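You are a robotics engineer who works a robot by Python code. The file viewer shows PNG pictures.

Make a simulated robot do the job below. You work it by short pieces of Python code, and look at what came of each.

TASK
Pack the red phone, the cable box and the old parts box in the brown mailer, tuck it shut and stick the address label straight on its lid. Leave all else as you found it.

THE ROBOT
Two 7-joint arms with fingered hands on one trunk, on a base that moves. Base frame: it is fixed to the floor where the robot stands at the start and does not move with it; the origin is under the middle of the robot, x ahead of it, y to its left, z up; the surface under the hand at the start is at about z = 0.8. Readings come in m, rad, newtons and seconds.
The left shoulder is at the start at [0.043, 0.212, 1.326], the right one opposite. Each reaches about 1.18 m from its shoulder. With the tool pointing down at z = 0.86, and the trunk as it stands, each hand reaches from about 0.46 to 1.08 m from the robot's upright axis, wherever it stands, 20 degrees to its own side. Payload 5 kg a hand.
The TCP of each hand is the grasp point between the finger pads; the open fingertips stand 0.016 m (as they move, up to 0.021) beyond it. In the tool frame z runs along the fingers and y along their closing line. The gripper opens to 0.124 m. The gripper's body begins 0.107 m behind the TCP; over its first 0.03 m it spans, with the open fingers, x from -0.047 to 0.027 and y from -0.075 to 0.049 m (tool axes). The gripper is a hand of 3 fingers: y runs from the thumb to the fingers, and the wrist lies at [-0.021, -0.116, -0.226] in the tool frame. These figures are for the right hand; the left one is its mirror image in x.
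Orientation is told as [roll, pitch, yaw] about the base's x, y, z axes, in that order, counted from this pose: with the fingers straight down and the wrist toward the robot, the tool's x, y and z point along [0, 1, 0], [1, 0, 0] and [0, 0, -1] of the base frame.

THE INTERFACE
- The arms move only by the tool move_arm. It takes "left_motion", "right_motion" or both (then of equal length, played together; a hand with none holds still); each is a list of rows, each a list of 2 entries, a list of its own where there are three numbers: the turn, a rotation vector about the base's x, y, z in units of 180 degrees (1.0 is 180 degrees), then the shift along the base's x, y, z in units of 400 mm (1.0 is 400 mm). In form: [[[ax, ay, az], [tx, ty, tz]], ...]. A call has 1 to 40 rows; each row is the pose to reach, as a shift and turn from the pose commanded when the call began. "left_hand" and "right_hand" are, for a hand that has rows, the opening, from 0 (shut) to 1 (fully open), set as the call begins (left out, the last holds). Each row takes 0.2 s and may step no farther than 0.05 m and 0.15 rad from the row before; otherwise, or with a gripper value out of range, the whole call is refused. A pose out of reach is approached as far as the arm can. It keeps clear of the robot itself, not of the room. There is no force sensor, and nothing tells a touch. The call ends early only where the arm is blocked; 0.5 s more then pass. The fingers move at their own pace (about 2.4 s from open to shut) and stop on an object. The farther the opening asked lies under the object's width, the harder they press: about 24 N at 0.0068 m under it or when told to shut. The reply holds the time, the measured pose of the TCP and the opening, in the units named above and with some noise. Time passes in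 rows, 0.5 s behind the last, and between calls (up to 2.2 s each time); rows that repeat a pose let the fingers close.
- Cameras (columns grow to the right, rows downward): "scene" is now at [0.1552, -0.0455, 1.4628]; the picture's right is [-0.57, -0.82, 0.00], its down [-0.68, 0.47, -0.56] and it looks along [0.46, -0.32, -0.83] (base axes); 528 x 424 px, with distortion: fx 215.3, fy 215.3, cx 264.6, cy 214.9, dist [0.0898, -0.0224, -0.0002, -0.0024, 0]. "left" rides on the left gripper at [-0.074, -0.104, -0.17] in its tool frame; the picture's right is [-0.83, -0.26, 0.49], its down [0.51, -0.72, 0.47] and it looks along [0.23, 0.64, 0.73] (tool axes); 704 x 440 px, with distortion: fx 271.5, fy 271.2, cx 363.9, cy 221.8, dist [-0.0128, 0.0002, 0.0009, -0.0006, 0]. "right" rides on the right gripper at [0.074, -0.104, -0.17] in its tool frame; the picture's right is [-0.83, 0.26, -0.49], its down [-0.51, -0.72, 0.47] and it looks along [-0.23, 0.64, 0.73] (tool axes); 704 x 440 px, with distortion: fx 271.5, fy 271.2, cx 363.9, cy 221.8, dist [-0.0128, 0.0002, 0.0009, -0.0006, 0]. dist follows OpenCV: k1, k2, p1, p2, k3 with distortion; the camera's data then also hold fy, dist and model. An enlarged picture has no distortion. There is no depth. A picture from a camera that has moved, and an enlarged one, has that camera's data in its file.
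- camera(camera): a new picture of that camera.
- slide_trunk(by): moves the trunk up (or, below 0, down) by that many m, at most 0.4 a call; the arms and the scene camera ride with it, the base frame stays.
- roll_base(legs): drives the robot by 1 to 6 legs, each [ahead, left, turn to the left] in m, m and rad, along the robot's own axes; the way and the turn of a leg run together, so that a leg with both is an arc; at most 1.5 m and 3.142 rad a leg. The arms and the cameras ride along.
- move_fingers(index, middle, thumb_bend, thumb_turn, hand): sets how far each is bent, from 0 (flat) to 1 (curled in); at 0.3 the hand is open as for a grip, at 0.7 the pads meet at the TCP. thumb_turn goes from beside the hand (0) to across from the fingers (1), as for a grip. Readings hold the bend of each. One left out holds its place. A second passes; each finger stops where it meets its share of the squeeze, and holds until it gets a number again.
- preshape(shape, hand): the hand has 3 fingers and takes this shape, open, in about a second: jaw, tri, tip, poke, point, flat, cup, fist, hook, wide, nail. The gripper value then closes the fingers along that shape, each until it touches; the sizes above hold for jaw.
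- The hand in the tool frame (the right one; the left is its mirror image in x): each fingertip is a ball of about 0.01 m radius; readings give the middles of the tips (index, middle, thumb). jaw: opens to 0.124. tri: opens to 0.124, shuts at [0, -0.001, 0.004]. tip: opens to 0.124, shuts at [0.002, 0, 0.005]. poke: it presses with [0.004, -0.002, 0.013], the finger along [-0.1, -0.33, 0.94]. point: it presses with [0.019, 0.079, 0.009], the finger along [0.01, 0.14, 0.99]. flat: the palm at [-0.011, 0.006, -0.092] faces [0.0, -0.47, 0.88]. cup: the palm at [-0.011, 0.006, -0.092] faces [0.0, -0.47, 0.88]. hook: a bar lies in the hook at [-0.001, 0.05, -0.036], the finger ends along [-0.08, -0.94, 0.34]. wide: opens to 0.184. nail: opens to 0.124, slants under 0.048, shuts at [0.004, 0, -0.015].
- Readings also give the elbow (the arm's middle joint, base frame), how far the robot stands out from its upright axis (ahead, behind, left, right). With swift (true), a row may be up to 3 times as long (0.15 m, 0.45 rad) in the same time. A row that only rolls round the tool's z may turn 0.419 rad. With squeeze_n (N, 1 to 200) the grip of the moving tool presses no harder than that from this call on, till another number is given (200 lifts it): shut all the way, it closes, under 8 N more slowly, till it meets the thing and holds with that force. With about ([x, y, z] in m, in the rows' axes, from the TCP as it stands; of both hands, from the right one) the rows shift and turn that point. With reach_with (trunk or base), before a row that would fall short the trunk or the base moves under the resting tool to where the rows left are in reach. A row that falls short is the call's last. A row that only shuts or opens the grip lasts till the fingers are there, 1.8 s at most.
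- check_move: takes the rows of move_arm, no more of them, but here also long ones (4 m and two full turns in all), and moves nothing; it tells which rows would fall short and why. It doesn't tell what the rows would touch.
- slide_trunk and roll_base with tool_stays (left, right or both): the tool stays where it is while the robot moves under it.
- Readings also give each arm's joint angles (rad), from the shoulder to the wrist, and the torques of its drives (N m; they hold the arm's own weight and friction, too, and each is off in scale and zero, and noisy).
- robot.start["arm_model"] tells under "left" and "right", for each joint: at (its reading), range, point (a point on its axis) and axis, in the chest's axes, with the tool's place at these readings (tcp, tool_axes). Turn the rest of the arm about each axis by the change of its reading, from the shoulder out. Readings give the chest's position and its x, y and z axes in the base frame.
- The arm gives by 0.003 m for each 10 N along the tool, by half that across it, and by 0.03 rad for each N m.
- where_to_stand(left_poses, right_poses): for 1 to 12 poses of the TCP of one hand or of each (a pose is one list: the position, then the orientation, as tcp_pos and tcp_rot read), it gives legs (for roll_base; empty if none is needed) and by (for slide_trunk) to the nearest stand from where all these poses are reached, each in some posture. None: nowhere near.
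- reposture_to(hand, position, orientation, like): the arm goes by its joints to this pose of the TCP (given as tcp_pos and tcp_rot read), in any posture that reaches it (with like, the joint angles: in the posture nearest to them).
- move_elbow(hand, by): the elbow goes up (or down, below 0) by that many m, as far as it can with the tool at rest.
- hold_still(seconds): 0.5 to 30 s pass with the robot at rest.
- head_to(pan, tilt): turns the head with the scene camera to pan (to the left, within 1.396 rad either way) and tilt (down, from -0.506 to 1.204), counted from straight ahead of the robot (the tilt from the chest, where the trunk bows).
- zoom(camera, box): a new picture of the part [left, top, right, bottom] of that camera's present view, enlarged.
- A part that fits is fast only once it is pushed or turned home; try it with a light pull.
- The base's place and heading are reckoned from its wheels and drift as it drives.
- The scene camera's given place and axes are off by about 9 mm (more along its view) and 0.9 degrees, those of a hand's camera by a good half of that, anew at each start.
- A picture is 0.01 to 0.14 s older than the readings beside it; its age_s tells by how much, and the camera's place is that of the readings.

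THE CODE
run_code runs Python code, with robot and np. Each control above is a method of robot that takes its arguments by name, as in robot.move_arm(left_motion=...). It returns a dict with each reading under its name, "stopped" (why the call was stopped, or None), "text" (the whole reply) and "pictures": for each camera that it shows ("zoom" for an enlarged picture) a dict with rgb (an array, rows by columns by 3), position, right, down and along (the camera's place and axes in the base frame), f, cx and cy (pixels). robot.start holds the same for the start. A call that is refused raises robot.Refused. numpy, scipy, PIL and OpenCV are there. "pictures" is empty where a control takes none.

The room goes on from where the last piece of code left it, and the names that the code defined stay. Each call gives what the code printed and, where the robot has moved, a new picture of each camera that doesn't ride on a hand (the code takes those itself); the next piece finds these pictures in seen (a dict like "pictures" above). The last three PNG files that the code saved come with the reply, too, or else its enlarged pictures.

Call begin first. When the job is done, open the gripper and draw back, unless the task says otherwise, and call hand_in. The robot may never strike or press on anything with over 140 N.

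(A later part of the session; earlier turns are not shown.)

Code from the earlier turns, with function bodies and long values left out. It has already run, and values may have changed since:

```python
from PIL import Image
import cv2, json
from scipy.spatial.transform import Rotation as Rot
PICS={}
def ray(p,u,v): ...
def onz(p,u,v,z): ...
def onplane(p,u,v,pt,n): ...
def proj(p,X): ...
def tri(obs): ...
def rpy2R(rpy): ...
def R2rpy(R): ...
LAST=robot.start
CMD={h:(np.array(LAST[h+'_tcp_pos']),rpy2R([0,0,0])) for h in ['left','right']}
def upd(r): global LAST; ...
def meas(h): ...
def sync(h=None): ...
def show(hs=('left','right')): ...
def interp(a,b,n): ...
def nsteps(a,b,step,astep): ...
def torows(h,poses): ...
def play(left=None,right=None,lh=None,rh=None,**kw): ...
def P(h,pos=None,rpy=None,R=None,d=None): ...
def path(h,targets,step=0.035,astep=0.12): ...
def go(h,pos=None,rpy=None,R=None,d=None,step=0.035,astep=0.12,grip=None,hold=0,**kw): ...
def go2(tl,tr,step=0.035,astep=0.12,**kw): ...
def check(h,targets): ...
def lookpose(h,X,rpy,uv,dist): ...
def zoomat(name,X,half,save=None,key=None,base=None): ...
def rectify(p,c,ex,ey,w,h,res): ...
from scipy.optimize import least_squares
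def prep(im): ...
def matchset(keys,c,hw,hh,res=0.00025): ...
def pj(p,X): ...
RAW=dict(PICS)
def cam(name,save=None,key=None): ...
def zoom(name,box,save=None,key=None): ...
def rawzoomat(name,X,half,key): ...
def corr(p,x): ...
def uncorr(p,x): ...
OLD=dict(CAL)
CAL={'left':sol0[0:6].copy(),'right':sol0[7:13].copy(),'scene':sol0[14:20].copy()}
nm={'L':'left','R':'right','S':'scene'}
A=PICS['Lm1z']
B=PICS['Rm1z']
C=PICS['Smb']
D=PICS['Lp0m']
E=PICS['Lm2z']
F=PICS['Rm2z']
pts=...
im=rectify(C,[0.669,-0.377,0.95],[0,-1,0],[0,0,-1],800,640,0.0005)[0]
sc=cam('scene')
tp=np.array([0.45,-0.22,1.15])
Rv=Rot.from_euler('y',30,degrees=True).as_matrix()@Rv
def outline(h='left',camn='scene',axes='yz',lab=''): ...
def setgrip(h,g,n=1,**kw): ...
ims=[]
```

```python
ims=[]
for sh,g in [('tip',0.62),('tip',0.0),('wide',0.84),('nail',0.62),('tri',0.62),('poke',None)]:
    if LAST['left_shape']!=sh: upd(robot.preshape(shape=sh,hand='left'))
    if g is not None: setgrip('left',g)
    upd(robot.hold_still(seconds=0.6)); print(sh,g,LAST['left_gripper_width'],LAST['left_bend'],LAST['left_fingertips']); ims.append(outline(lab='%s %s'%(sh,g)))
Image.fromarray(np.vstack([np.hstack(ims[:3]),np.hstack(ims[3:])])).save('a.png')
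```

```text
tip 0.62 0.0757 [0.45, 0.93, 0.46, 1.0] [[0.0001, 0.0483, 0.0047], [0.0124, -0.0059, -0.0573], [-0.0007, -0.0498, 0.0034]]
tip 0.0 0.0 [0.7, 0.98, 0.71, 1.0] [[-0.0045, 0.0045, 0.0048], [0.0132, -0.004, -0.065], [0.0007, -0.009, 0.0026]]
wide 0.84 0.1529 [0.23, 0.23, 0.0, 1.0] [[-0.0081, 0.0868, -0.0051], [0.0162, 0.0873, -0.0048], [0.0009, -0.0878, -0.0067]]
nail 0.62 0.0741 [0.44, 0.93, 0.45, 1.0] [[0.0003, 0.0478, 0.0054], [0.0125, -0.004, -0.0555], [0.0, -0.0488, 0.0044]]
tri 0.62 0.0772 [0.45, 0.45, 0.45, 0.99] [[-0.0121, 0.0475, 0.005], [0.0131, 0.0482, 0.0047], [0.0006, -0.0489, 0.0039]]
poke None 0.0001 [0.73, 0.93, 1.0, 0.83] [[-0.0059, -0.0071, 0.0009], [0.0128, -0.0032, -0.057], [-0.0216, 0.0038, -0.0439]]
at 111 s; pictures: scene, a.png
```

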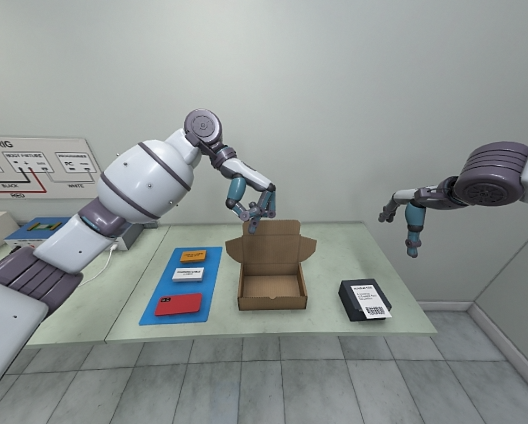

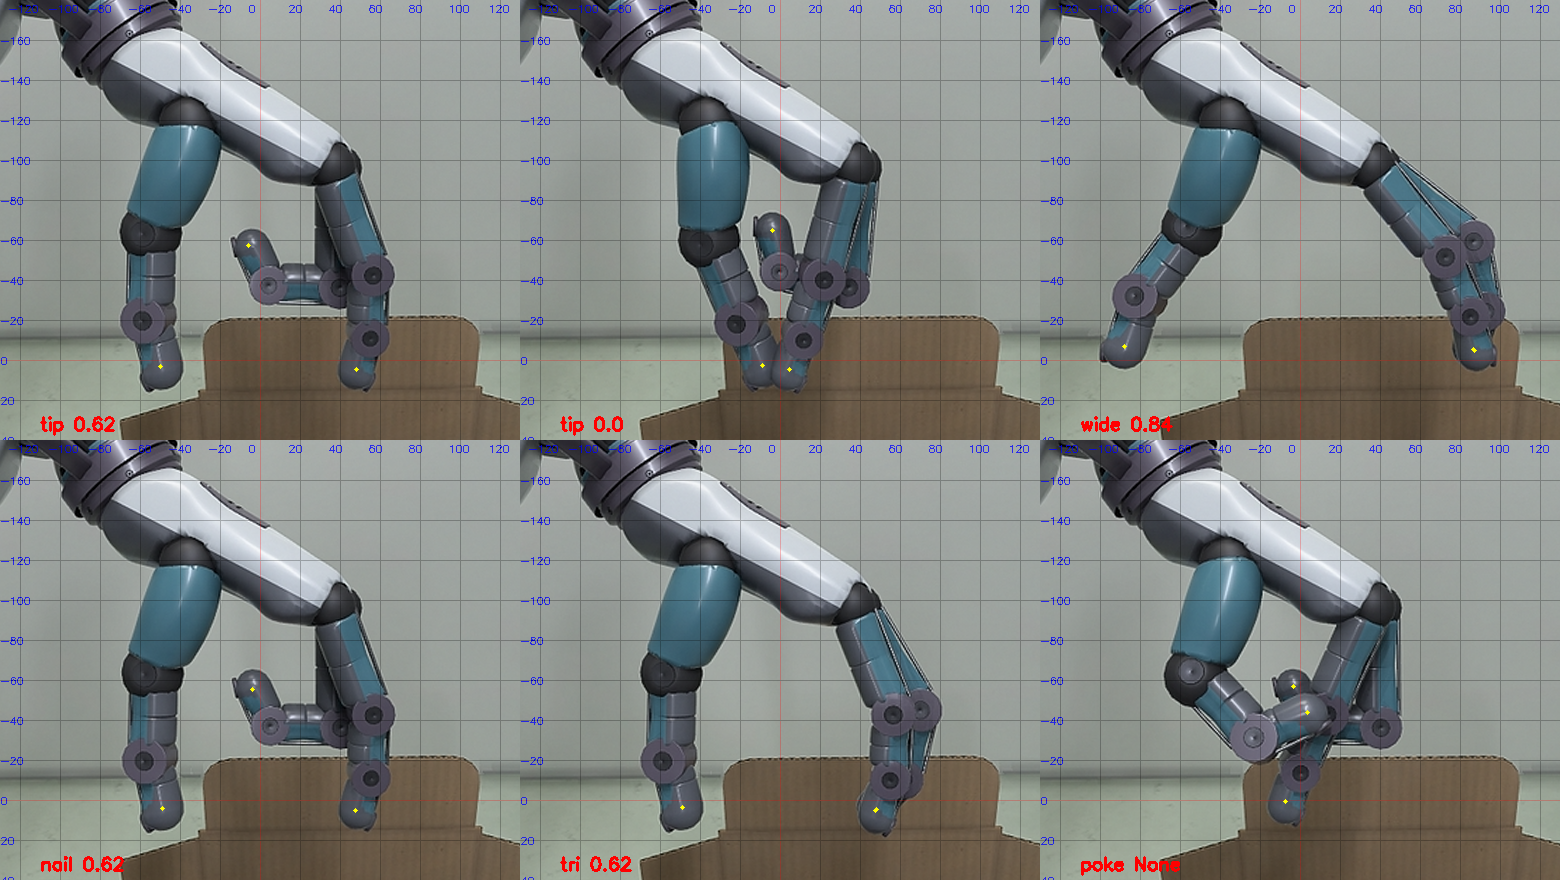

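```python
upd(robot.preshape(shape='wide',hand='left'))
for g in [0.9,0.84,0.79,0.76,0.62,0.55,0.5]:
    setgrip('left',g); upd(robot.hold_still(seconds=0.5)); print(g,LAST['left_gripper_width'],LAST['left_bend'],LAST['left_fingertips'])
go('left',[0.50,-0.10,1.12],rpy=[0,0,-85.7],grip=0.89)
go('left',[0.5355,-0.0536,0.88],hold=3); show(['left']); print(LAST['left_joint angles'],LAST['left_elbow'])
cam('left','a.png'); zoomat('scene',[0.5375,-0.0536,0.85],0.14,'b.png')
```

```text
0.9 0.1662 [0.21, 0.21, 0.0, 1.0] [[-0.0082, 0.0922, -0.0111], [0.0159, 0.0924, -0.0083], [-0.0001, -0.0946, -0.0103]]
0.84 0.1533 [0.24, 0.24, 0.0, 1.0] [[-0.0082, 0.086, -0.0045], [0.0163, 0.0871, -0.0053], [-0.0003, -0.0867, -0.0069]]
0.79 0.1453 [0.26, 0.26, 0.04, 0.98] [[-0.0087, 0.082, -0.0034], [0.015, 0.0827, -0.002], [-0.0003, -0.0838, -0.0034]]
0.76 0.1411 [0.28, 0.27, 0.09, 0.98] [[-0.0078, 0.0792, -0.0003], [0.0154, 0.0792, 0.0], [0.0004, -0.0805, -0.0032]]
0.62 0.1126 [0.33, 0.33, 0.34, 0.98] [[-0.0078, 0.0668, 0.0039], [0.0148, 0.0659, 0.0053], [0.0007, -0.0685, 0.0026]]
0.55 0.0999 [0.37, 0.37, 0.38, 0.98] [[-0.0079, 0.06, 0.0048], [0.0151, 0.0596, 0.0048], [0.0001, -0.0619, 0.0032]]
0.5 0.0939 [0.4, 0.4, 0.39, 0.99] [[-0.0082, 0.0558, 0.0043], [0.0152, 0.0565, 0.0049], [0.0003, -0.0567, 0.0039]]
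left pos [ 0.5342 -0.0519  0.8816] rpy [  0.    0.1 -85.7] err mm [-1.3  1.7  1.6] deg [0.1 0.  0. ] w 0.1627 bend [0.21, 0.21, 0.0, 1.0]
[0.935, 0.949, -0.705, 1.674, 1.637, -1.299, -1.075] [0.1423, 0.2409, 1.0974]
at 128 s; pictures: scene, a.png, b.png
```

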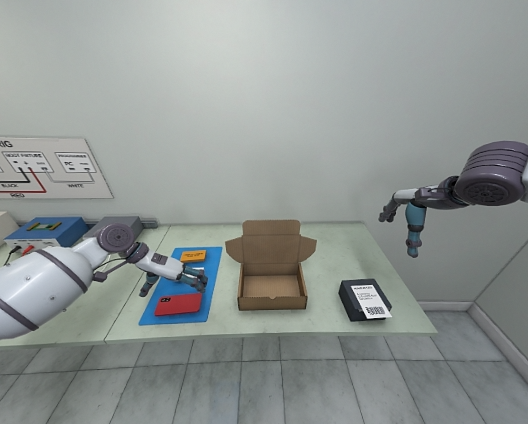

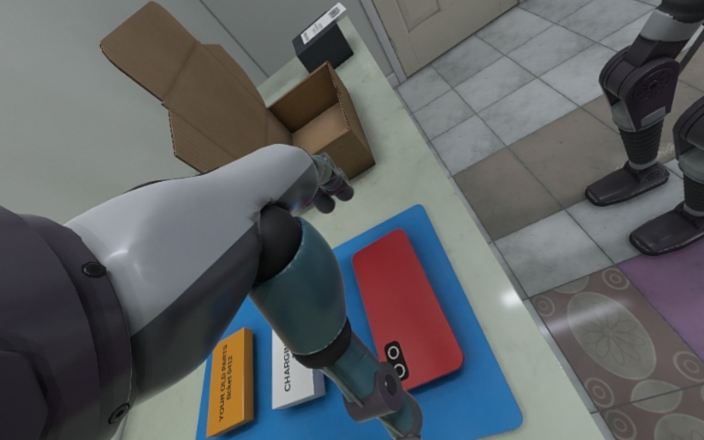

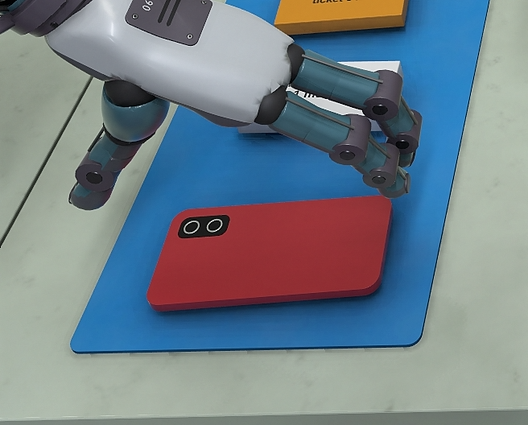

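```python
n=np.array([np.cos(np.radians(4.3)),np.sin(np.radians(4.3)),0]); fp=np.array([0.5375,-0.0536,0.813])-n*0.035
ey=np.array([n[1],-n[0],0])
ims=[]
for k in ['Lp0z','Sph']:
    im,_=rectify(PICS[k],fp,ey,[0,0,-1],1000,300,0.0001); im=im.copy()
    for zz in [0.80,0.805,0.81,0.815,0.82]:
        v=int(150-(zz-0.813)/0.0001); cv2.line(im,(0,v),(60,v),(255,255,0),1); cv2.putText(im,'%.3f'%zz,(62,v+4),0,0.45,(255,255,0),1)
    ims.append(im)
im,_=rectify(PICS['Lp0z'],[0.6627-0.0255,-0.0496,0.813],[0.01,-1,0],[0,0,-1],1000,300,0.00012); im=im.copy()
for zz in [0.80,0.805,0.81,0.815,0.82,0.825]:
    v=int(150-(zz-0.813)/0.00012); cv2.line(im,(0,v),(60,v),(255,255,0),1); cv2.putText(im,'%.3f'%zz,(62,v+4),0,0.45,(255,255,0),1)
ims.append(im)
Image.fromarray(np.vstack(ims)).save('a.png')
# mat front edge: top edge line seen in two views
for z in [0.80,0.802,0.804]:
    print(z,onz(PICS['Lp0z'],500,288,z),onz(PICS['Sph'],264,360,z),onz(PICS['Sph'],100,364,z))
```

```text
0.8 [ 0.4782 -0.0561  0.8   ] [ 0.4784 -0.0561  0.8   ] [0.4772 0.0083 0.8   ]
0.802 [ 0.475  -0.0549  0.802 ] [ 0.4773 -0.0569  0.802 ] [0.4761 0.0073 0.802 ]
0.804 [ 0.4718 -0.0536  0.804 ] [ 0.4761 -0.0577  0.804 ] [0.475  0.0063 0.804 ]
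at 128 s; pictures: a.png
```

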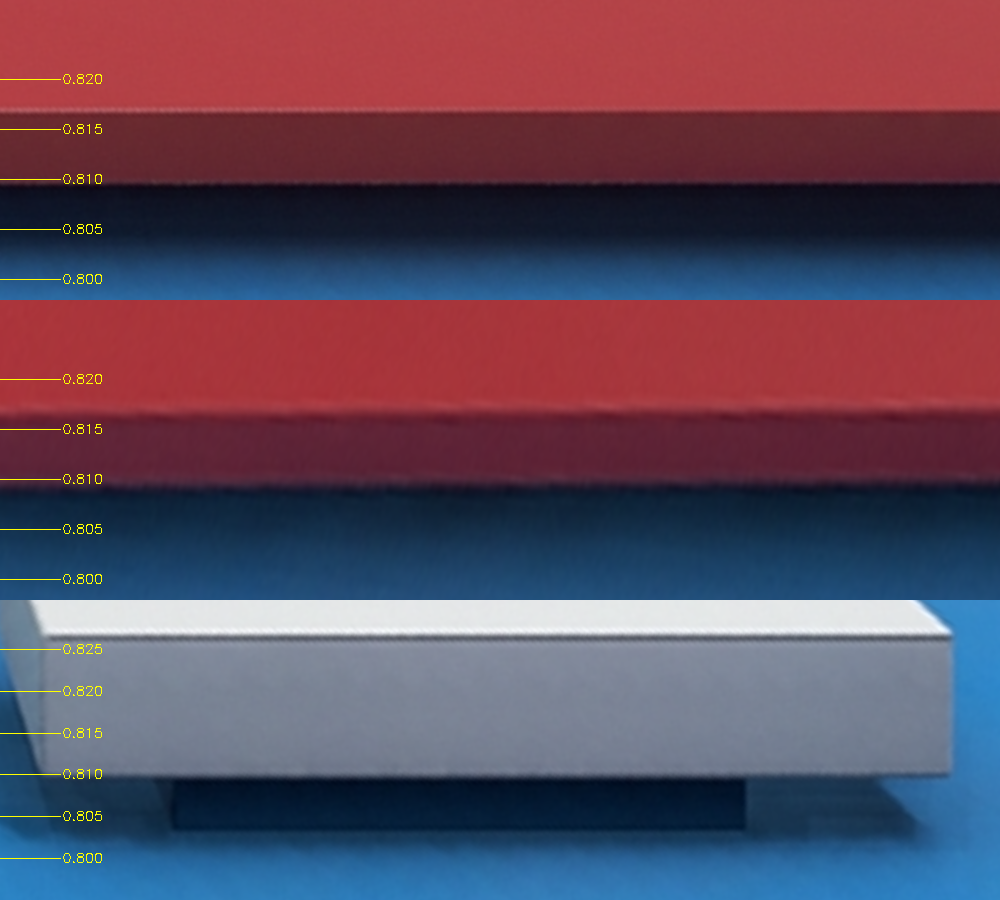

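```python
def fine(h,pos,R=None,n=2,tol=0.0006):
    pos=np.array(pos,float)
    for i in range(n):
        e=meas(h)[0]-pos
        if np.linalg.norm(e)<tol: break
        go(h,d=-np.clip(e,-0.004,0.004),R=R,hold=1)
def tips(h):
    p,R=meas(h); return p+np.array(LAST[h+'_fingertips'])@R.T
go('left',[0.5355,-0.0536,0.825],step=0.015,hold=1); fine('left',[0.5355,-0.0536,0.825])
go('left',d=[0,0,-0.014],step=0.005,hold=1); fine('left',[0.5355,-0.0536,0.8108]); show(['left']); print(tips('left'))
zoomat('scene',[0.5375,-0.0536,0.83],0.1,'b.png'); zoomat('left',[0.5375,-0.0536,0.815],0.1,'a.png')
```

```text
left pos [ 0.5346 -0.0539  0.8109] rpy [  0.2   0.2 -85.5] err mm [0.  0.7 0.1] deg [ 0.2 -0.2  0.2] w 0.1627 bend [0.21, 0.21, 0.0, 1.0]
[[ 0.5332 -0.1453  0.8195]
 [ 0.5565 -0.1435  0.8183]
 [ 0.5268  0.0388  0.8212]]
at 133 s; pictures: scene, b.png, a.png
```

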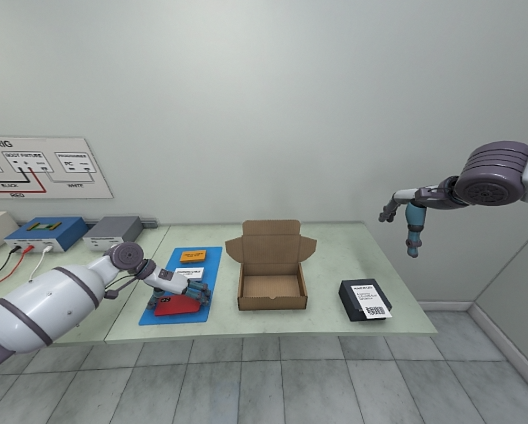

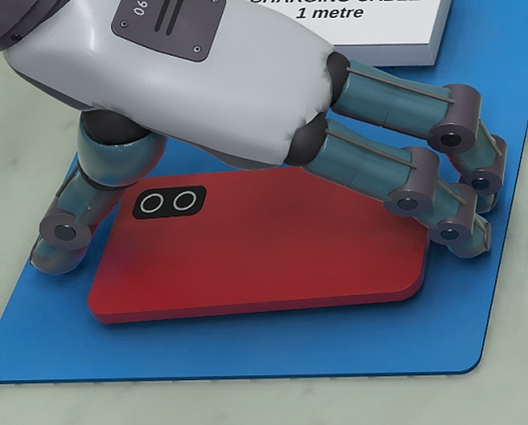

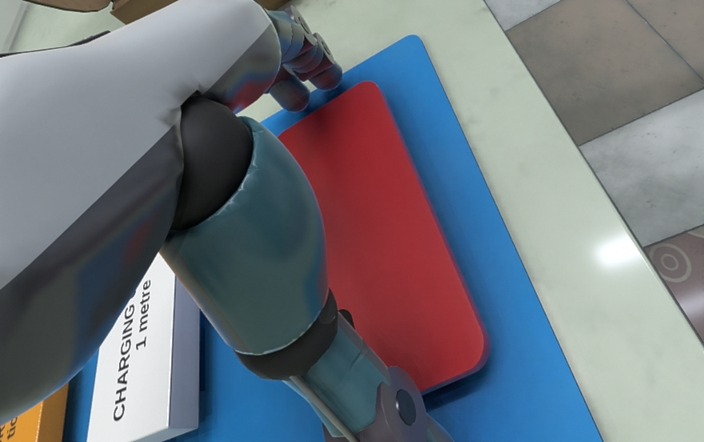

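```python
go('left',d=[0.002,0,0])
setgrip('left',0.83); setgrip('left',0.0,n=3,squeeze_n=12); upd(robot.hold_still(seconds=0.6)); show(['left']); print(tips('left'))
go('left',d=[0,0,0.02],step=0.005,hold=2); show(['left']); print(tips('left'))
zoomat('scene',[0.5375,-0.0536,0.84],0.1,'b.png'); zoomat('left',[0.5375,-0.0536,0.835],0.1,'a.png')
```

```text
left pos [ 0.537  -0.056   0.8152] rpy [  0.3  -1.1 -85.7] err mm [ 0.4 -1.4  4.4] deg [-1.1 -0.4 -0. ] w 0.1445 bend [0.26, 0.27, 0.0, 1.0]
[[ 0.5342 -0.1385  0.8196]
 [ 0.559  -0.1322  0.8148]
 [ 0.5307  0.029   0.8198]]
left pos [ 0.5375 -0.0532  0.8307] rpy [  0.    0.1 -85.5] err mm [ 0.9  1.4 -0.1] deg [0.1 0.  0.2] w 0.1391 bend [0.28, 0.27, 0.08, 0.97]
[[ 0.5348 -0.1338  0.8307]
 [ 0.5589 -0.1305  0.8272]
 [ 0.5303  0.0285  0.8342]]
at 138 s; pictures: scene, b.png, a.png
```

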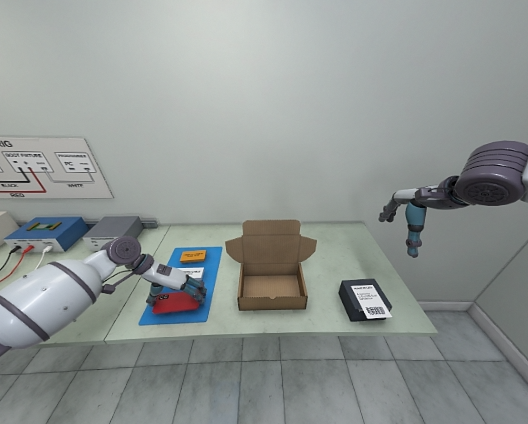

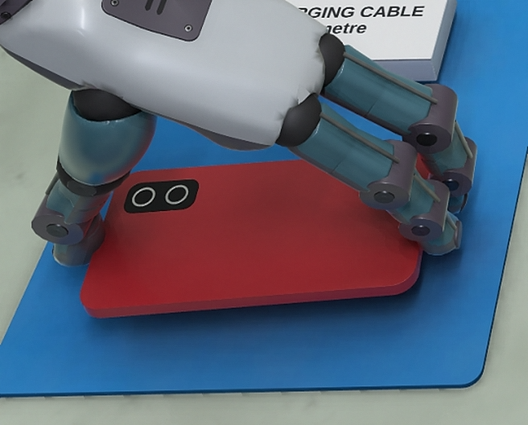

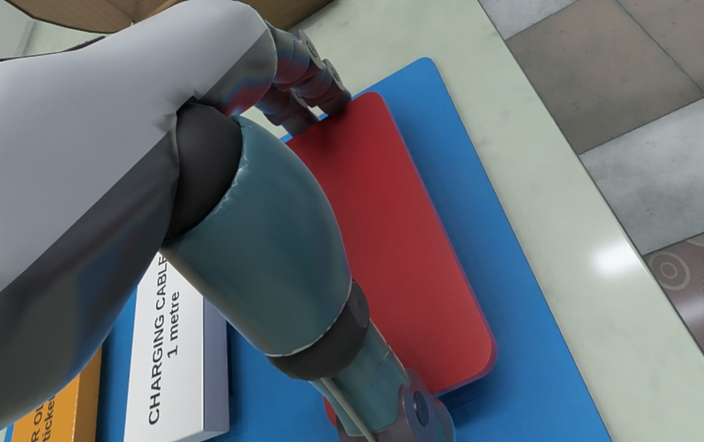

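```python
def rrect(L,W,r,n=8):
    out=[]
    for cx,cy,a0 in [(W/2-r,L/2-r,0),(-W/2+r,L/2-r,90),(-W/2+r,-L/2+r,180),(W/2-r,-L/2+r,270)]:
        for a in np.radians(np.linspace(a0,a0+90,n)): out.append([cx+r*np.cos(a),cy+r*np.sin(a),0])
    return np.array(out)
def drawpoly(im,p,X,col=(255,255,0),closed=True):
    uv=proj(p,X); cv2.polylines(im,[np.round(uv*16).astype(np.int32)],closed,col,1,cv2.LINE_AA,4); return im
def redmask(p):
    im=p['rgb'].astype(int); return ((im[...,0]>im[...,1]*1.6+10)&(im[...,0]>im[...,2]*1.15)&(im[...,0]>50))
Sg=zoomat('scene',[0.5375,-0.0536,0.84],0.1); Lg=zoomat('left',[0.5375,-0.0536,0.835],0.1)
PHO=rrect(0.1457,0.0698,0.011,20)
PHO=np.vstack([np.linspace(a,b,max(2,int(np.linalg.norm(a-b)/0.0005)),endpoint=False) for a,b in zip(PHO,np.roll(PHO,-1,0))])
obs=[(Sg,[(200,301),(330,290),(88,280),(420,262),(200,163),(280,160)]),(Lg,[(420,184),(470,292),(450,386),(320,118)])]
lens=np.array([[0.0209,0.0617,0],[0.0208,0.0467,0]])
def res(x):
    Rm=Rot.from_rotvec(x[3:]).as_matrix(); X=PHO@Rm.T+x[:3]; out=[]
    for p,o in obs:
        uv=proj(p,X)
        for q in o: out.append(np.min(np.linalg.norm(uv-q,axis=1)))
    out+=list((proj(Sg,lens@Rm.T+x[:3])-[[145,195],[177,194]]).ravel()*2)
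    return np.array(out)
s=least_squares(res,[0.5375,-0.0536,0.835,0,0,0.075],x_scale=[1e-3]*3+[1e-2]*3,diff_step=None); print(s.x[:3],np.degrees(s.x[3:]),s.fun.round(1))
X=PHO@Rot.from_rotvec(s.x[3:]).as_matrix().T+s.x[:3]
Image.fromarray(drawpoly(Sg['rgb'].copy(),Sg,X)).save('a.png');Image.fromarray(drawpoly(Lg['rgb'].copy(),Lg,X)).save('b.png')
```

```text
[ 0.5389 -0.0521  0.8297] [-1.3174 -3.3246  3.1419] [ 1.7  3.6  3.   3.7  2.8  0.4  2.2  7.4  4.4  0.9 -2.   1.1 -1.5 -0.9]
at 138 s; pictures: a.png, b.png
```

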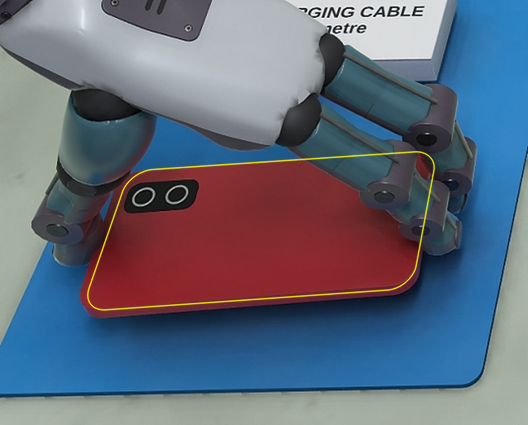

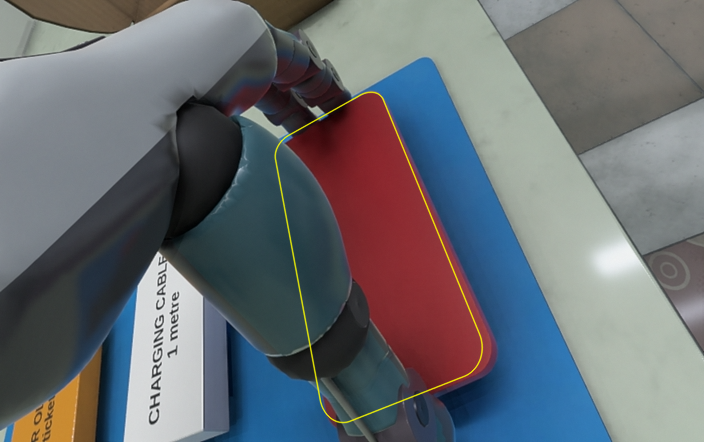

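```python
def pdist(uv,q,closed=True):
    a=uv; b=np.roll(uv,-1,0)
    if not closed: a=a[:-1];b=b[:-1]
    d=b-a; t=np.clip(((q-a)*d).sum(1)/((d*d).sum(1)+1e-12),0,1); e=q-(a+t[:,None]*d); n=np.linalg.norm(e,axis=1); i=n.argmin()
    return n[i]*np.sign(d[i,0]*e[i,1]-d[i,1]*e[i,0])
PHO=rrect(0.1457,0.0698,0.011,10)
Image.fromarray(cv2.resize(Sg['rgb'],None,fx=2,fy=2,interpolation=cv2.INTER_CUBIC)).save('c.png')
obs=[(Sg,[(200,301),(330,290),(88,275),(420,262),(200,165),(280,160)]),(Lg,[(425,184),(478,292),(450,386),(320,118)])]
lens=np.array([[0.0209,0.0617,0],[0.0208,0.0467,0]])
def res(x):
    Rm=Rot.from_rotvec(x[3:]).as_matrix(); X=PHO@Rm.T+x[:3]; out=[]
    for p,o in obs:
        uv=proj(p,X)
        for q in o: out.append(pdist(uv,np.array(q,float)))
    out+=list((proj(Sg,lens@Rm.T+x[:3])-[[145,195],[177,194]]).ravel())
    return np.array(out)
s=least_squares(res,[0.5375,-0.0536,0.835,0,0,0.075],x_scale=[1e-3]*3+[1e-2]*3,method='lm'); print(s.x[:3],np.degrees(s.x[3:]),s.fun.round(1))
X=PHO@Rot.from_rotvec(s.x[3:]).as_matrix().T+s.x[:3]
Image.fromarray(drawpoly(Sg['rgb'].copy(),Sg,X)).save('a.png');Image.fromarray(drawpoly(Lg['rgb'].copy(),Lg,X)).save('b.png')
```

```text
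[ 0.5371 -0.0522  0.8315] [-0.7665 -3.4746  3.8741] [-3.4 -4.5  2.4  3.8  1.9  1.1  3.8  9.8  6.4 -2.3 -4.8  2.3 -4.2  1.1]
at 138 s; pictures: c.png, a.png, b.png
```

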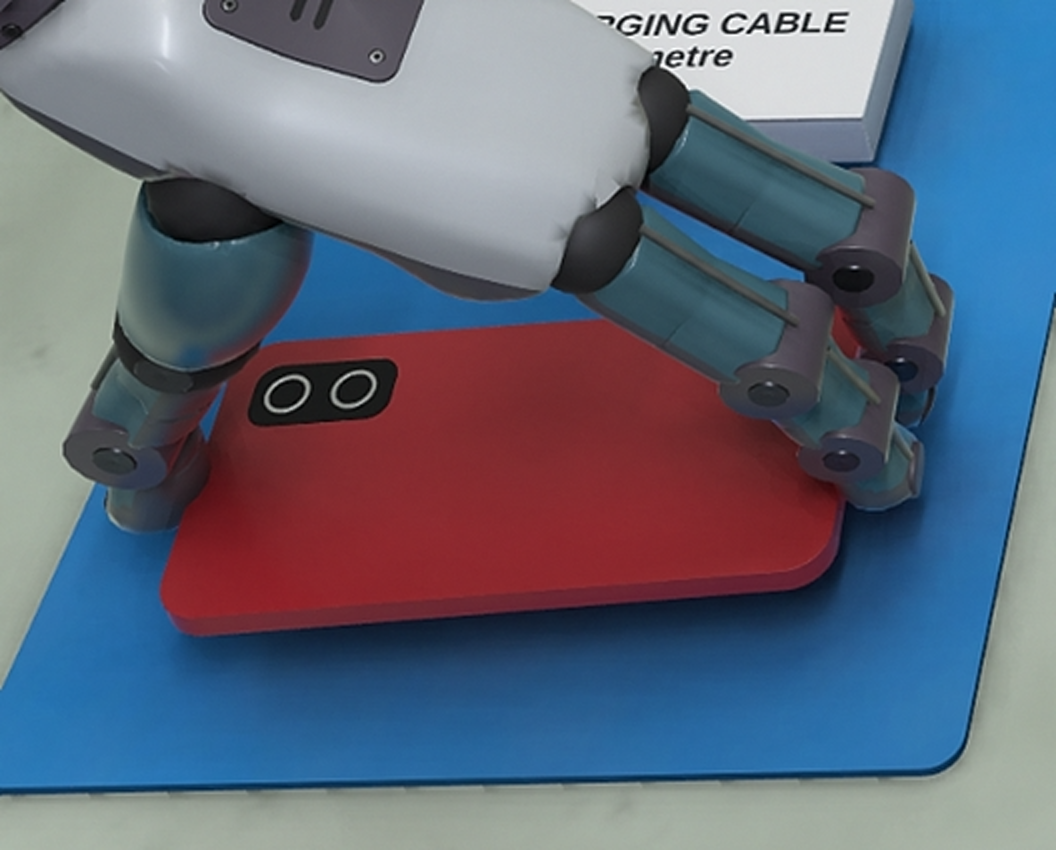

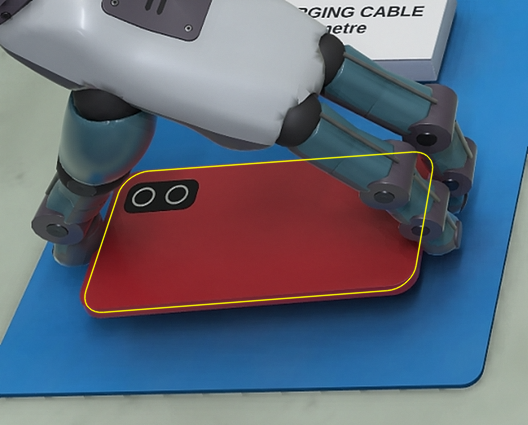

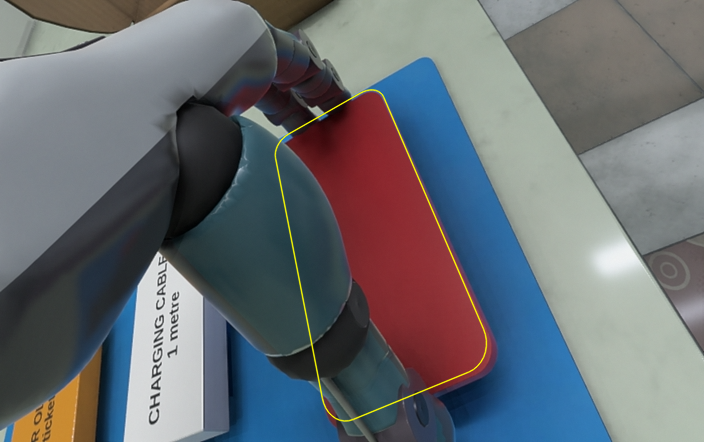

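```python
lens=np.array([[0.0204,0.0593,0],[0.0204,0.0443,0]])
obs=[(Sg,[(200,301.5),(330,290),(88,272),(418,262),(200,164.5),(280,160.5),(108,205)]),(Lg,[(425,184),(478,292),(450,386),(320,118)])]
def res(x):
    Rm=Rot.from_rotvec(x[3:]).as_matrix(); X=PHO@Rm.T+x[:3]; out=[]
    for p,o in obs:
        uv=proj(p,X)
        for q in o: out.append(pdist(uv,np.array(q,float)))
    out+=list((proj(Sg,lens@Rm.T+x[:3])-[[143.5,197],[177,194.5]]).ravel())
    return np.array(out)
s=least_squares(res,[0.5375,-0.0536,0.835,0,0,0.075],x_scale=[1e-3]*3+[1e-2]*3,method='lm'); print(s.x[:3],np.degrees(s.x[3:]),s.fun.round(1))
upd(robot.hold_still(seconds=5)); show(['left']); print(tips('left'))
Lg2=zoomat('left',[0.5375,-0.0536,0.835],0.1)
X=PHO@Rot.from_rotvec(s.x[3:]).as_matrix().T+s.x[:3]
Image.fromarray(drawpoly(Lg2['rgb'].copy(),Lg2,X)).save('b.png')
p,R=lookpose('right',[0.5375,-0.0536,0.83],[0,-50,30],(150,260),0.45); print(p)
check('right',[P('right',[0.35,-0.55,1.1],rpy=[0,-30,20]),(p,R)])
```

```text
[ 0.5366 -0.0513  0.8325] [-0.2031 -3.9853  4.9405] [-3.2 -3.3  0.3  3.   2.  -0.5  1.1  3.5  7.1  5.4 -1.5 -3.2  1.6 -3.7  1.4]
left pos [ 0.5375 -0.0534  0.8304] rpy [  0.    0.1 -85.5] err mm [ 0.9  1.2 -0.4] deg [0.1 0.  0.2] w 0.1377 bend [0.28, 0.27, 0.08, 0.98]
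[[ 0.5342 -0.1328  0.8318]
 [ 0.5588 -0.1302  0.8259]
 [ 0.5311  0.0289  0.8342]]
[ 0.4656 -0.3238  0.9779]
right hand would fall short: row 1, 2 (row 1: joint 4 at its end (1 is at the shoulder); short by 0.119 m and 0.279 rad; another posture of the arm reaches the last pose; with reach_with the robot looks for a place from which the rows are in reach)
right fingertips at the last pose, as now bent (base frame): [[0.504, -0.292, 1.03], [0.518, -0.313, 1.03], [0.427, -0.346, 0.922]]
at 143 s; pictures: scene, b.png
```

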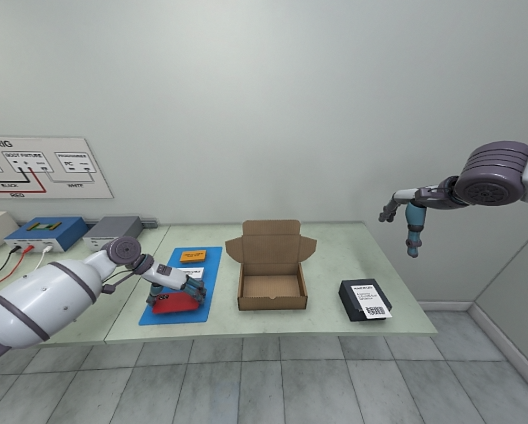

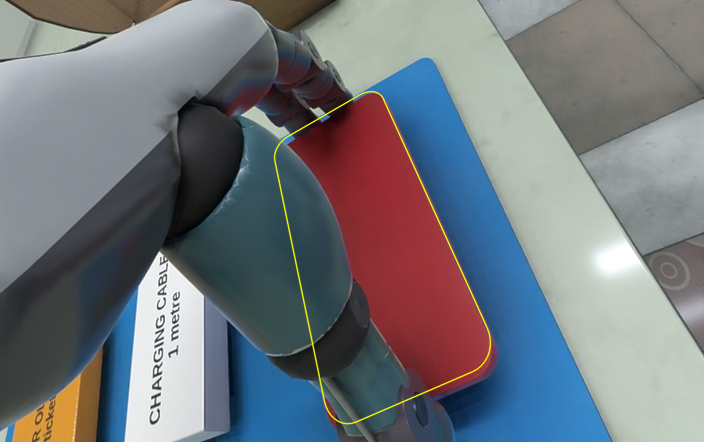

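```python
print(np.abs(Lg['rgb'].astype(int)-Lg2['rgb']).mean())
print(check('left',[P('left',d=[0,0,0.08]),P('left',[0.575,-0.378,0.91],rpy=[0,0,-89.1]),P('left',[0.595,-0.378,0.815],rpy=[0,0,-89.1])])['text'][:0])
go('left',d=[0,0,0.08],step=0.012)
go('left',[0.56,-0.378,0.91],rpy=[0,0,-89.1],step=0.018,hold=2); show(['left']); print(tips('left'),LAST['left_elbow'])
cam('left','a.png'); zoomat('scene',[0.58,-0.378,0.95],0.2,'b.png')
p,R=lookpose('right',[0.61,-0.37,0.93],[0,-30,60],(200,230),0.5); print(p)
go('right',p,R=R,hold=3); zoomat('right',[0.61,-0.37,0.97],0.2,'c.png')
```

```text
11.497900383929796
every row is in reach
left fingertips at the last pose, as now bent (base frame): [[0.588, -0.456, 0.817], [0.612, -0.455, 0.812], [0.594, -0.294, 0.819]]

left pos [ 0.5607 -0.3771  0.912 ] rpy [  0.2  -0.2 -89. ] err mm [0.7 0.9 2. ] deg [-0.2 -0.2  0.1] w 0.1377 bend [0.28, 0.27, 0.08, 0.97]
[[ 0.5526 -0.4562  0.9138]
 [ 0.5774 -0.4553  0.9083]
 [ 0.5592 -0.2945  0.9154]] [0.2837, 0.0588, 1.0419]
[ 0.6594 -0.6516  1.1221]
at 152 s; pictures: scene, a.png, b.png, c.png
```

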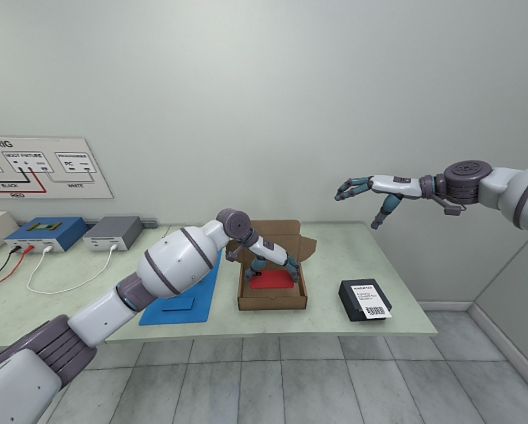

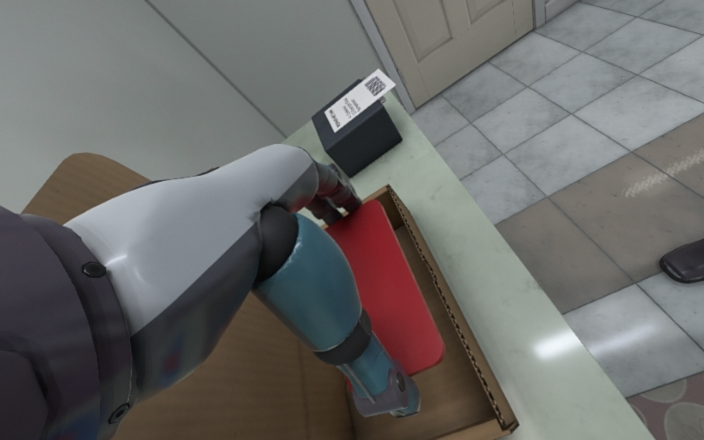

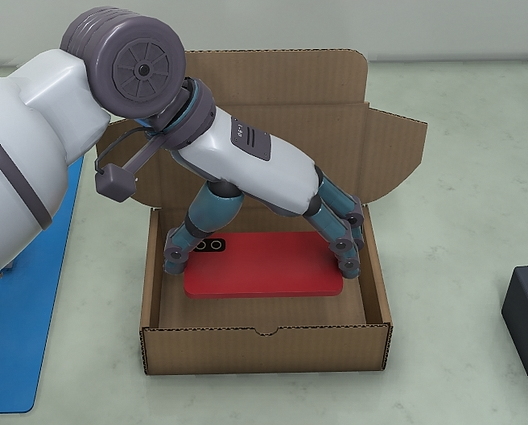

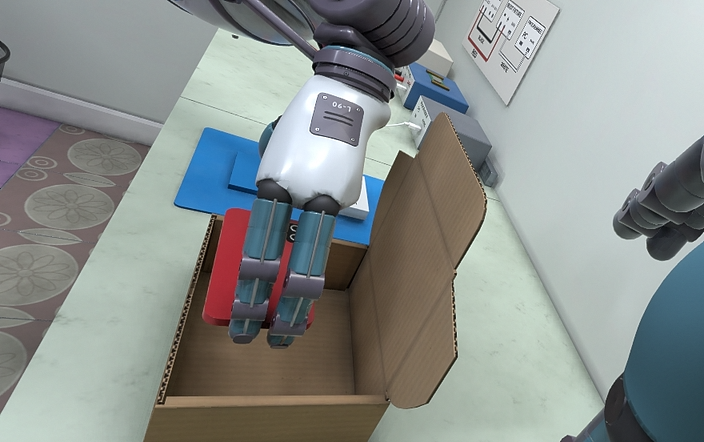

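```python
z=zoomat('right',[0.61,-0.37,0.97],0.2)
print(onplane(z,433,22,[0,-0.275,0],[0,1,0]),onplane(z,390,110,[0,-0.32,0],[0,1,0]))
go('left',[0.588,-0.378,0.905],step=0.015)
go('left',[0.588,-0.378,0.86],step=0.01,hold=2); show(['left']); print(tips('left'))
zoomat('scene',[0.58,-0.378,0.86],0.12,'b.png'); zoomat('right',[0.61,-0.37,0.97],0.2,'c.png'); cam('left','a.png')
```

```text
[ 0.6211 -0.275   1.1528] [ 0.6096 -0.32    1.0691]
left pos [ 0.5896 -0.3757  0.8594] rpy [  0.1  -0.2 -89. ] err mm [ 1.6  2.3 -0.6] deg [-0.2 -0.1  0.1] w 0.1373 bend [0.28, 0.27, 0.08, 0.97]
[[ 0.5815 -0.4548  0.8612]
 [ 0.6061 -0.4532  0.8557]
 [ 0.5881 -0.2931  0.8628]]
at 155 s; pictures: scene, b.png, c.png, a.png
```

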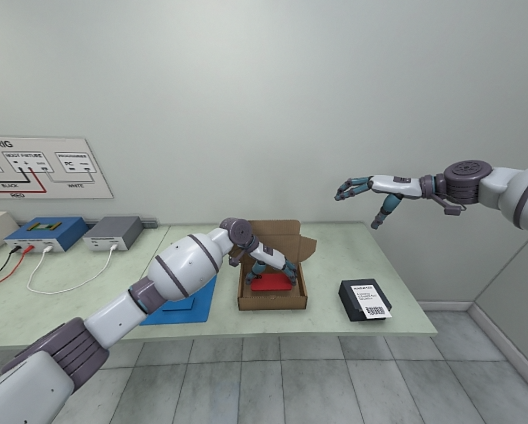

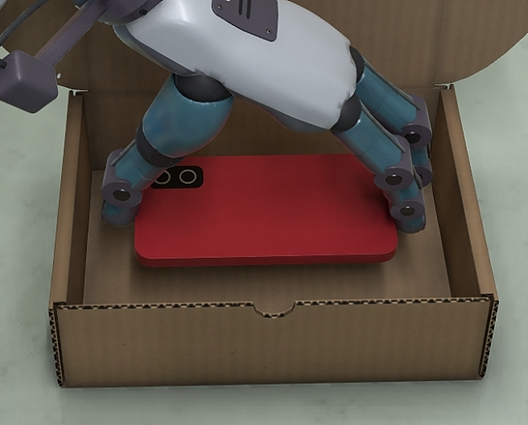

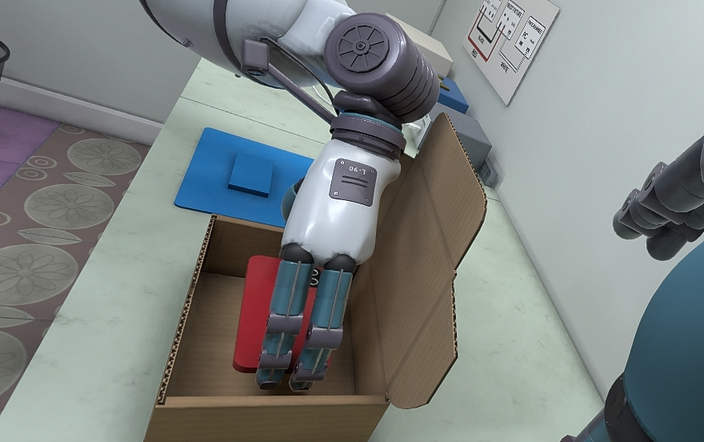

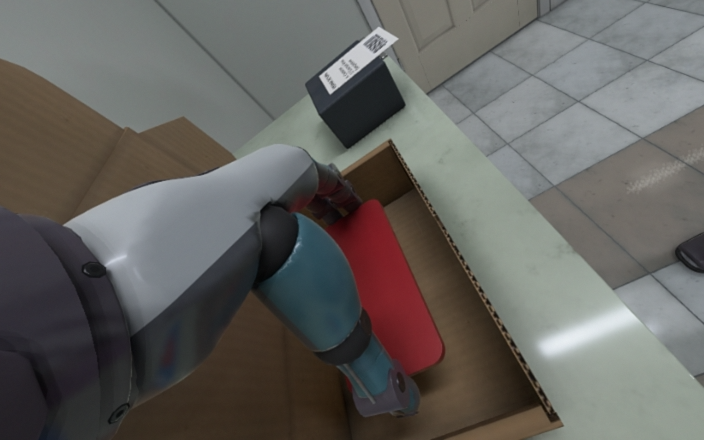

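```python
go('left',[0.596,-0.381,0.85],step=0.008)
go('left',[0.596,-0.381,0.824],step=0.006,hold=2); show(['left']); print(tips('left'))
for i in range(4):
    go('left',d=[0,0,-0.002],hold=1); show(['left']); print(tips('left')[:,2])
    if meas('left')[0][2]-CMD['left'][0][2]>0.0025: break
zoomat('scene',[0.58,-0.378,0.84],0.12,'b.png'); zoomat('right',[0.60,-0.37,0.85],0.12,'c.png'); cam('left','a.png')
```

```text
left pos [ 0.5988 -0.3782  0.8256] rpy [  0.2  -0.2 -89. ] err mm [2.8 2.8 1.6] deg [-0.2 -0.2  0.1] w 0.1373 bend [0.28, 0.27, 0.08, 0.97]
[[ 0.5907 -0.4573  0.8274]
 [ 0.6153 -0.4557  0.822 ]
 [ 0.5973 -0.2956  0.829 ]]
left pos [ 0.5955 -0.3789  0.8216] rpy [  0.2  -0.2 -89. ] err mm [-0.5  2.1 -0.4] deg [-0.2 -0.2  0.1] w 0.1374 bend [0.28, 0.27, 0.08, 0.97]
[0.8234 0.818  0.825 ]
left pos [ 0.596  -0.3809  0.821 ] rpy [  0.2  -0.2 -89. ] err mm [0.  0.1 1. ] deg [-0.2 -0.2  0.1] w 0.138 bend [0.28, 0.27, 0.08, 0.97]
[0.8228 0.8174 0.8244]
left pos [ 0.5959 -0.3803  0.8197] rpy [  0.2  -0.2 -89. ] err mm [-0.1  0.7  1.7] deg [-0.2 -0.2  0.1] w 0.138 bend [0.28, 0.27, 0.08, 0.97]
[0.8215 0.8161 0.8231]
left pos [ 0.5976 -0.3809  0.817 ] rpy [  0.2  -0.3 -89. ] err mm [1.6 0.1 1. ] deg [-0.3 -0.2  0.1] w 0.138 bend [0.28, 0.27, 0.08, 0.97]
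[0.819  0.8135 0.8202]
at 159 s; pictures: scene, b.png, c.png, a.png
```

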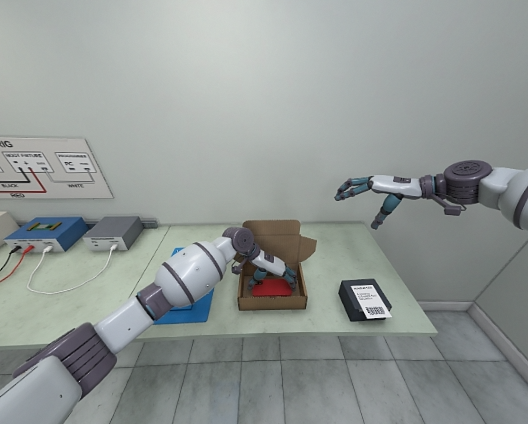

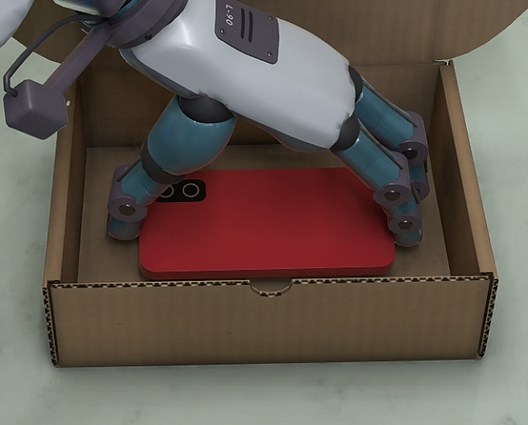

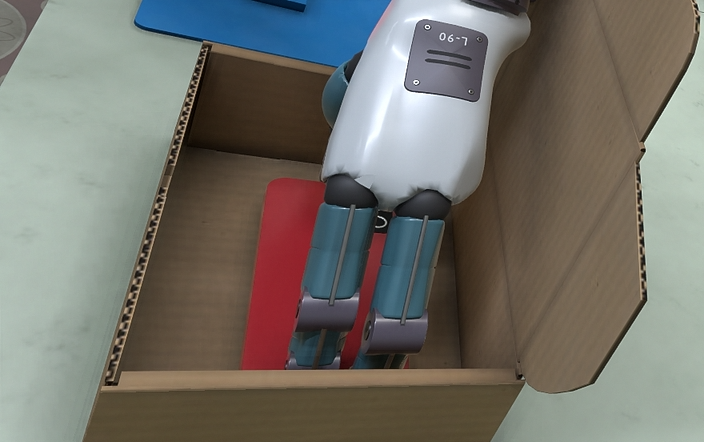

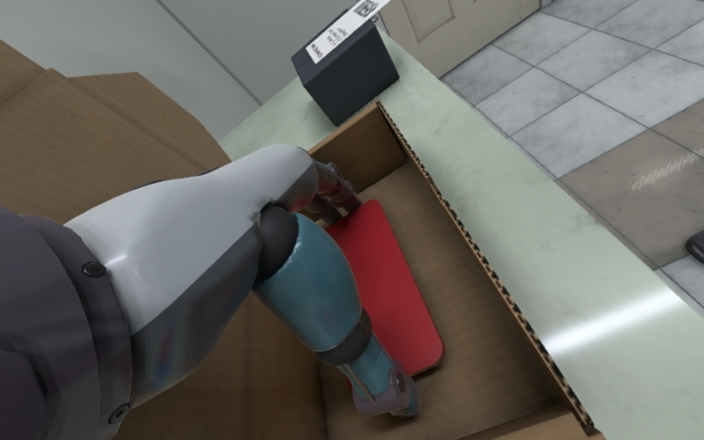

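```python
go('left',d=[0,0,-0.002],hold=1); show(['left']); print(tips('left')[:,2])
setgrip('left',0.0,n=3,squeeze_n=4); show(['left'])
setgrip('left',0.79,n=3); show(['left'])
setgrip('left',0.83,n=3); show(['left']); print(tips('left'))
zoomat('scene',[0.58,-0.378,0.84],0.12,'b.png'); cam('left','a.png')
```

```text
left pos [ 0.5985 -0.3808  0.8172] rpy [  0.   -0.6 -89. ] err mm [2.5 0.2 3.2] deg [-0.6 -0.   0.1] w 0.1383 bend [0.28, 0.27, 0.08, 0.97]
[0.8197 0.8144 0.8199]
left pos [ 0.5964 -0.3802  0.8161] rpy [ -0.1  -0.6 -88.9] err mm [0.4 0.8 2.1] deg [-0.6  0.1  0.2] w 0.142 bend [0.28, 0.27, 0.0, 0.98]
left pos [ 0.5967 -0.3798  0.8153] rpy [ -0.2  -0.2 -88.9] err mm [0.7 1.2 1.3] deg [-0.2  0.2  0.2] w 0.1437 bend [0.28, 0.27, 0.0, 1.0]
left pos [ 0.5966 -0.381   0.8146] rpy [ -0.2   0.1 -88.9] err mm [0.6 0.  0.6] deg [0.1 0.2 0.2] w 0.1531 bend [0.24, 0.24, 0.0, 1.0]
[[ 0.5894 -0.4659  0.8192]
 [ 0.6141 -0.4669  0.8187]
 [ 0.5951 -0.2939  0.8216]]
at 163 s; pictures: scene, b.png, a.png
```

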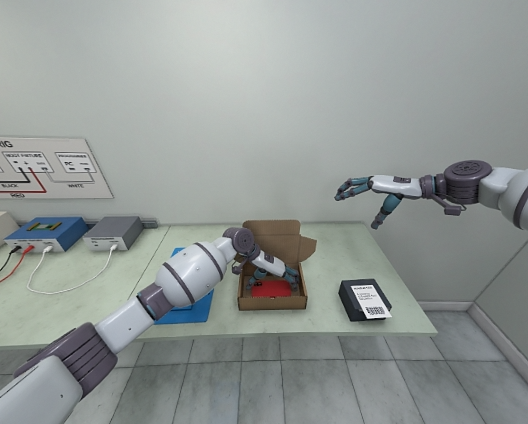

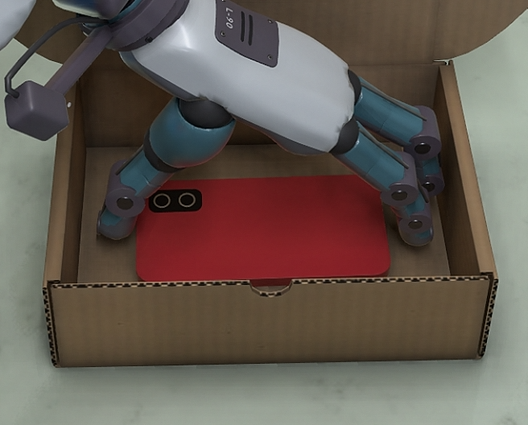

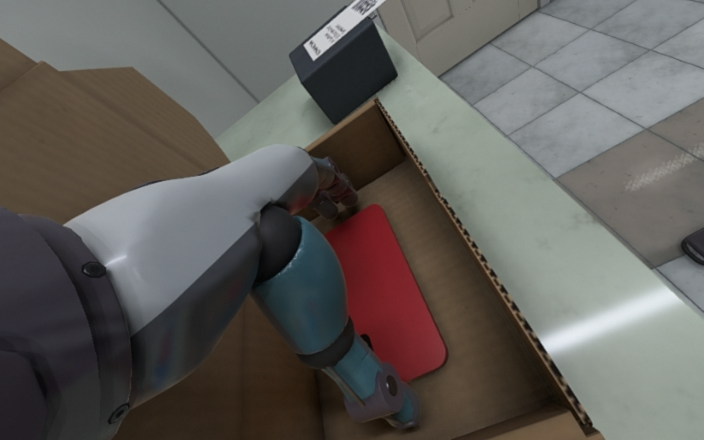

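```python
go('left',[0.594,-0.380,0.91],step=0.012)
go('left',[0.56,-0.33,0.93])
go('left',[0.57,-0.05,0.93],rpy=[0,0,-89.4],grip=0.70)
zp=zoomat('scene',[0.58,-0.378,0.84],0.12,'a.png','Sin1')
go('left',[0.6607,-0.0496,0.87])
go('left',[0.6607,-0.0496,0.826],step=0.01,hold=2); fine('left',[0.6607,-0.0496,0.8255]); show(['left']); print(tips('left'))
zoomat('scene',[0.66,-0.05,0.83],0.1,'b.png'); zoomat('left',[0.66,-0.05,0.825],0.1,'c.png')
```

```text
left pos [ 0.6614 -0.049   0.8261] rpy [ -0.1  -0.1 -89.6] err mm [0.9 1.3 2.1] deg [-0.1  0.1 -0.2] w 0.1258 bend [0.29, 0.29, 0.28, 0.97]
[[ 0.653  -0.1229  0.8228]
 [ 0.6776 -0.1236  0.8224]
 [ 0.6602  0.0261  0.8251]]
at 174 s; pictures: scene, a.png, b.png, c.png
```

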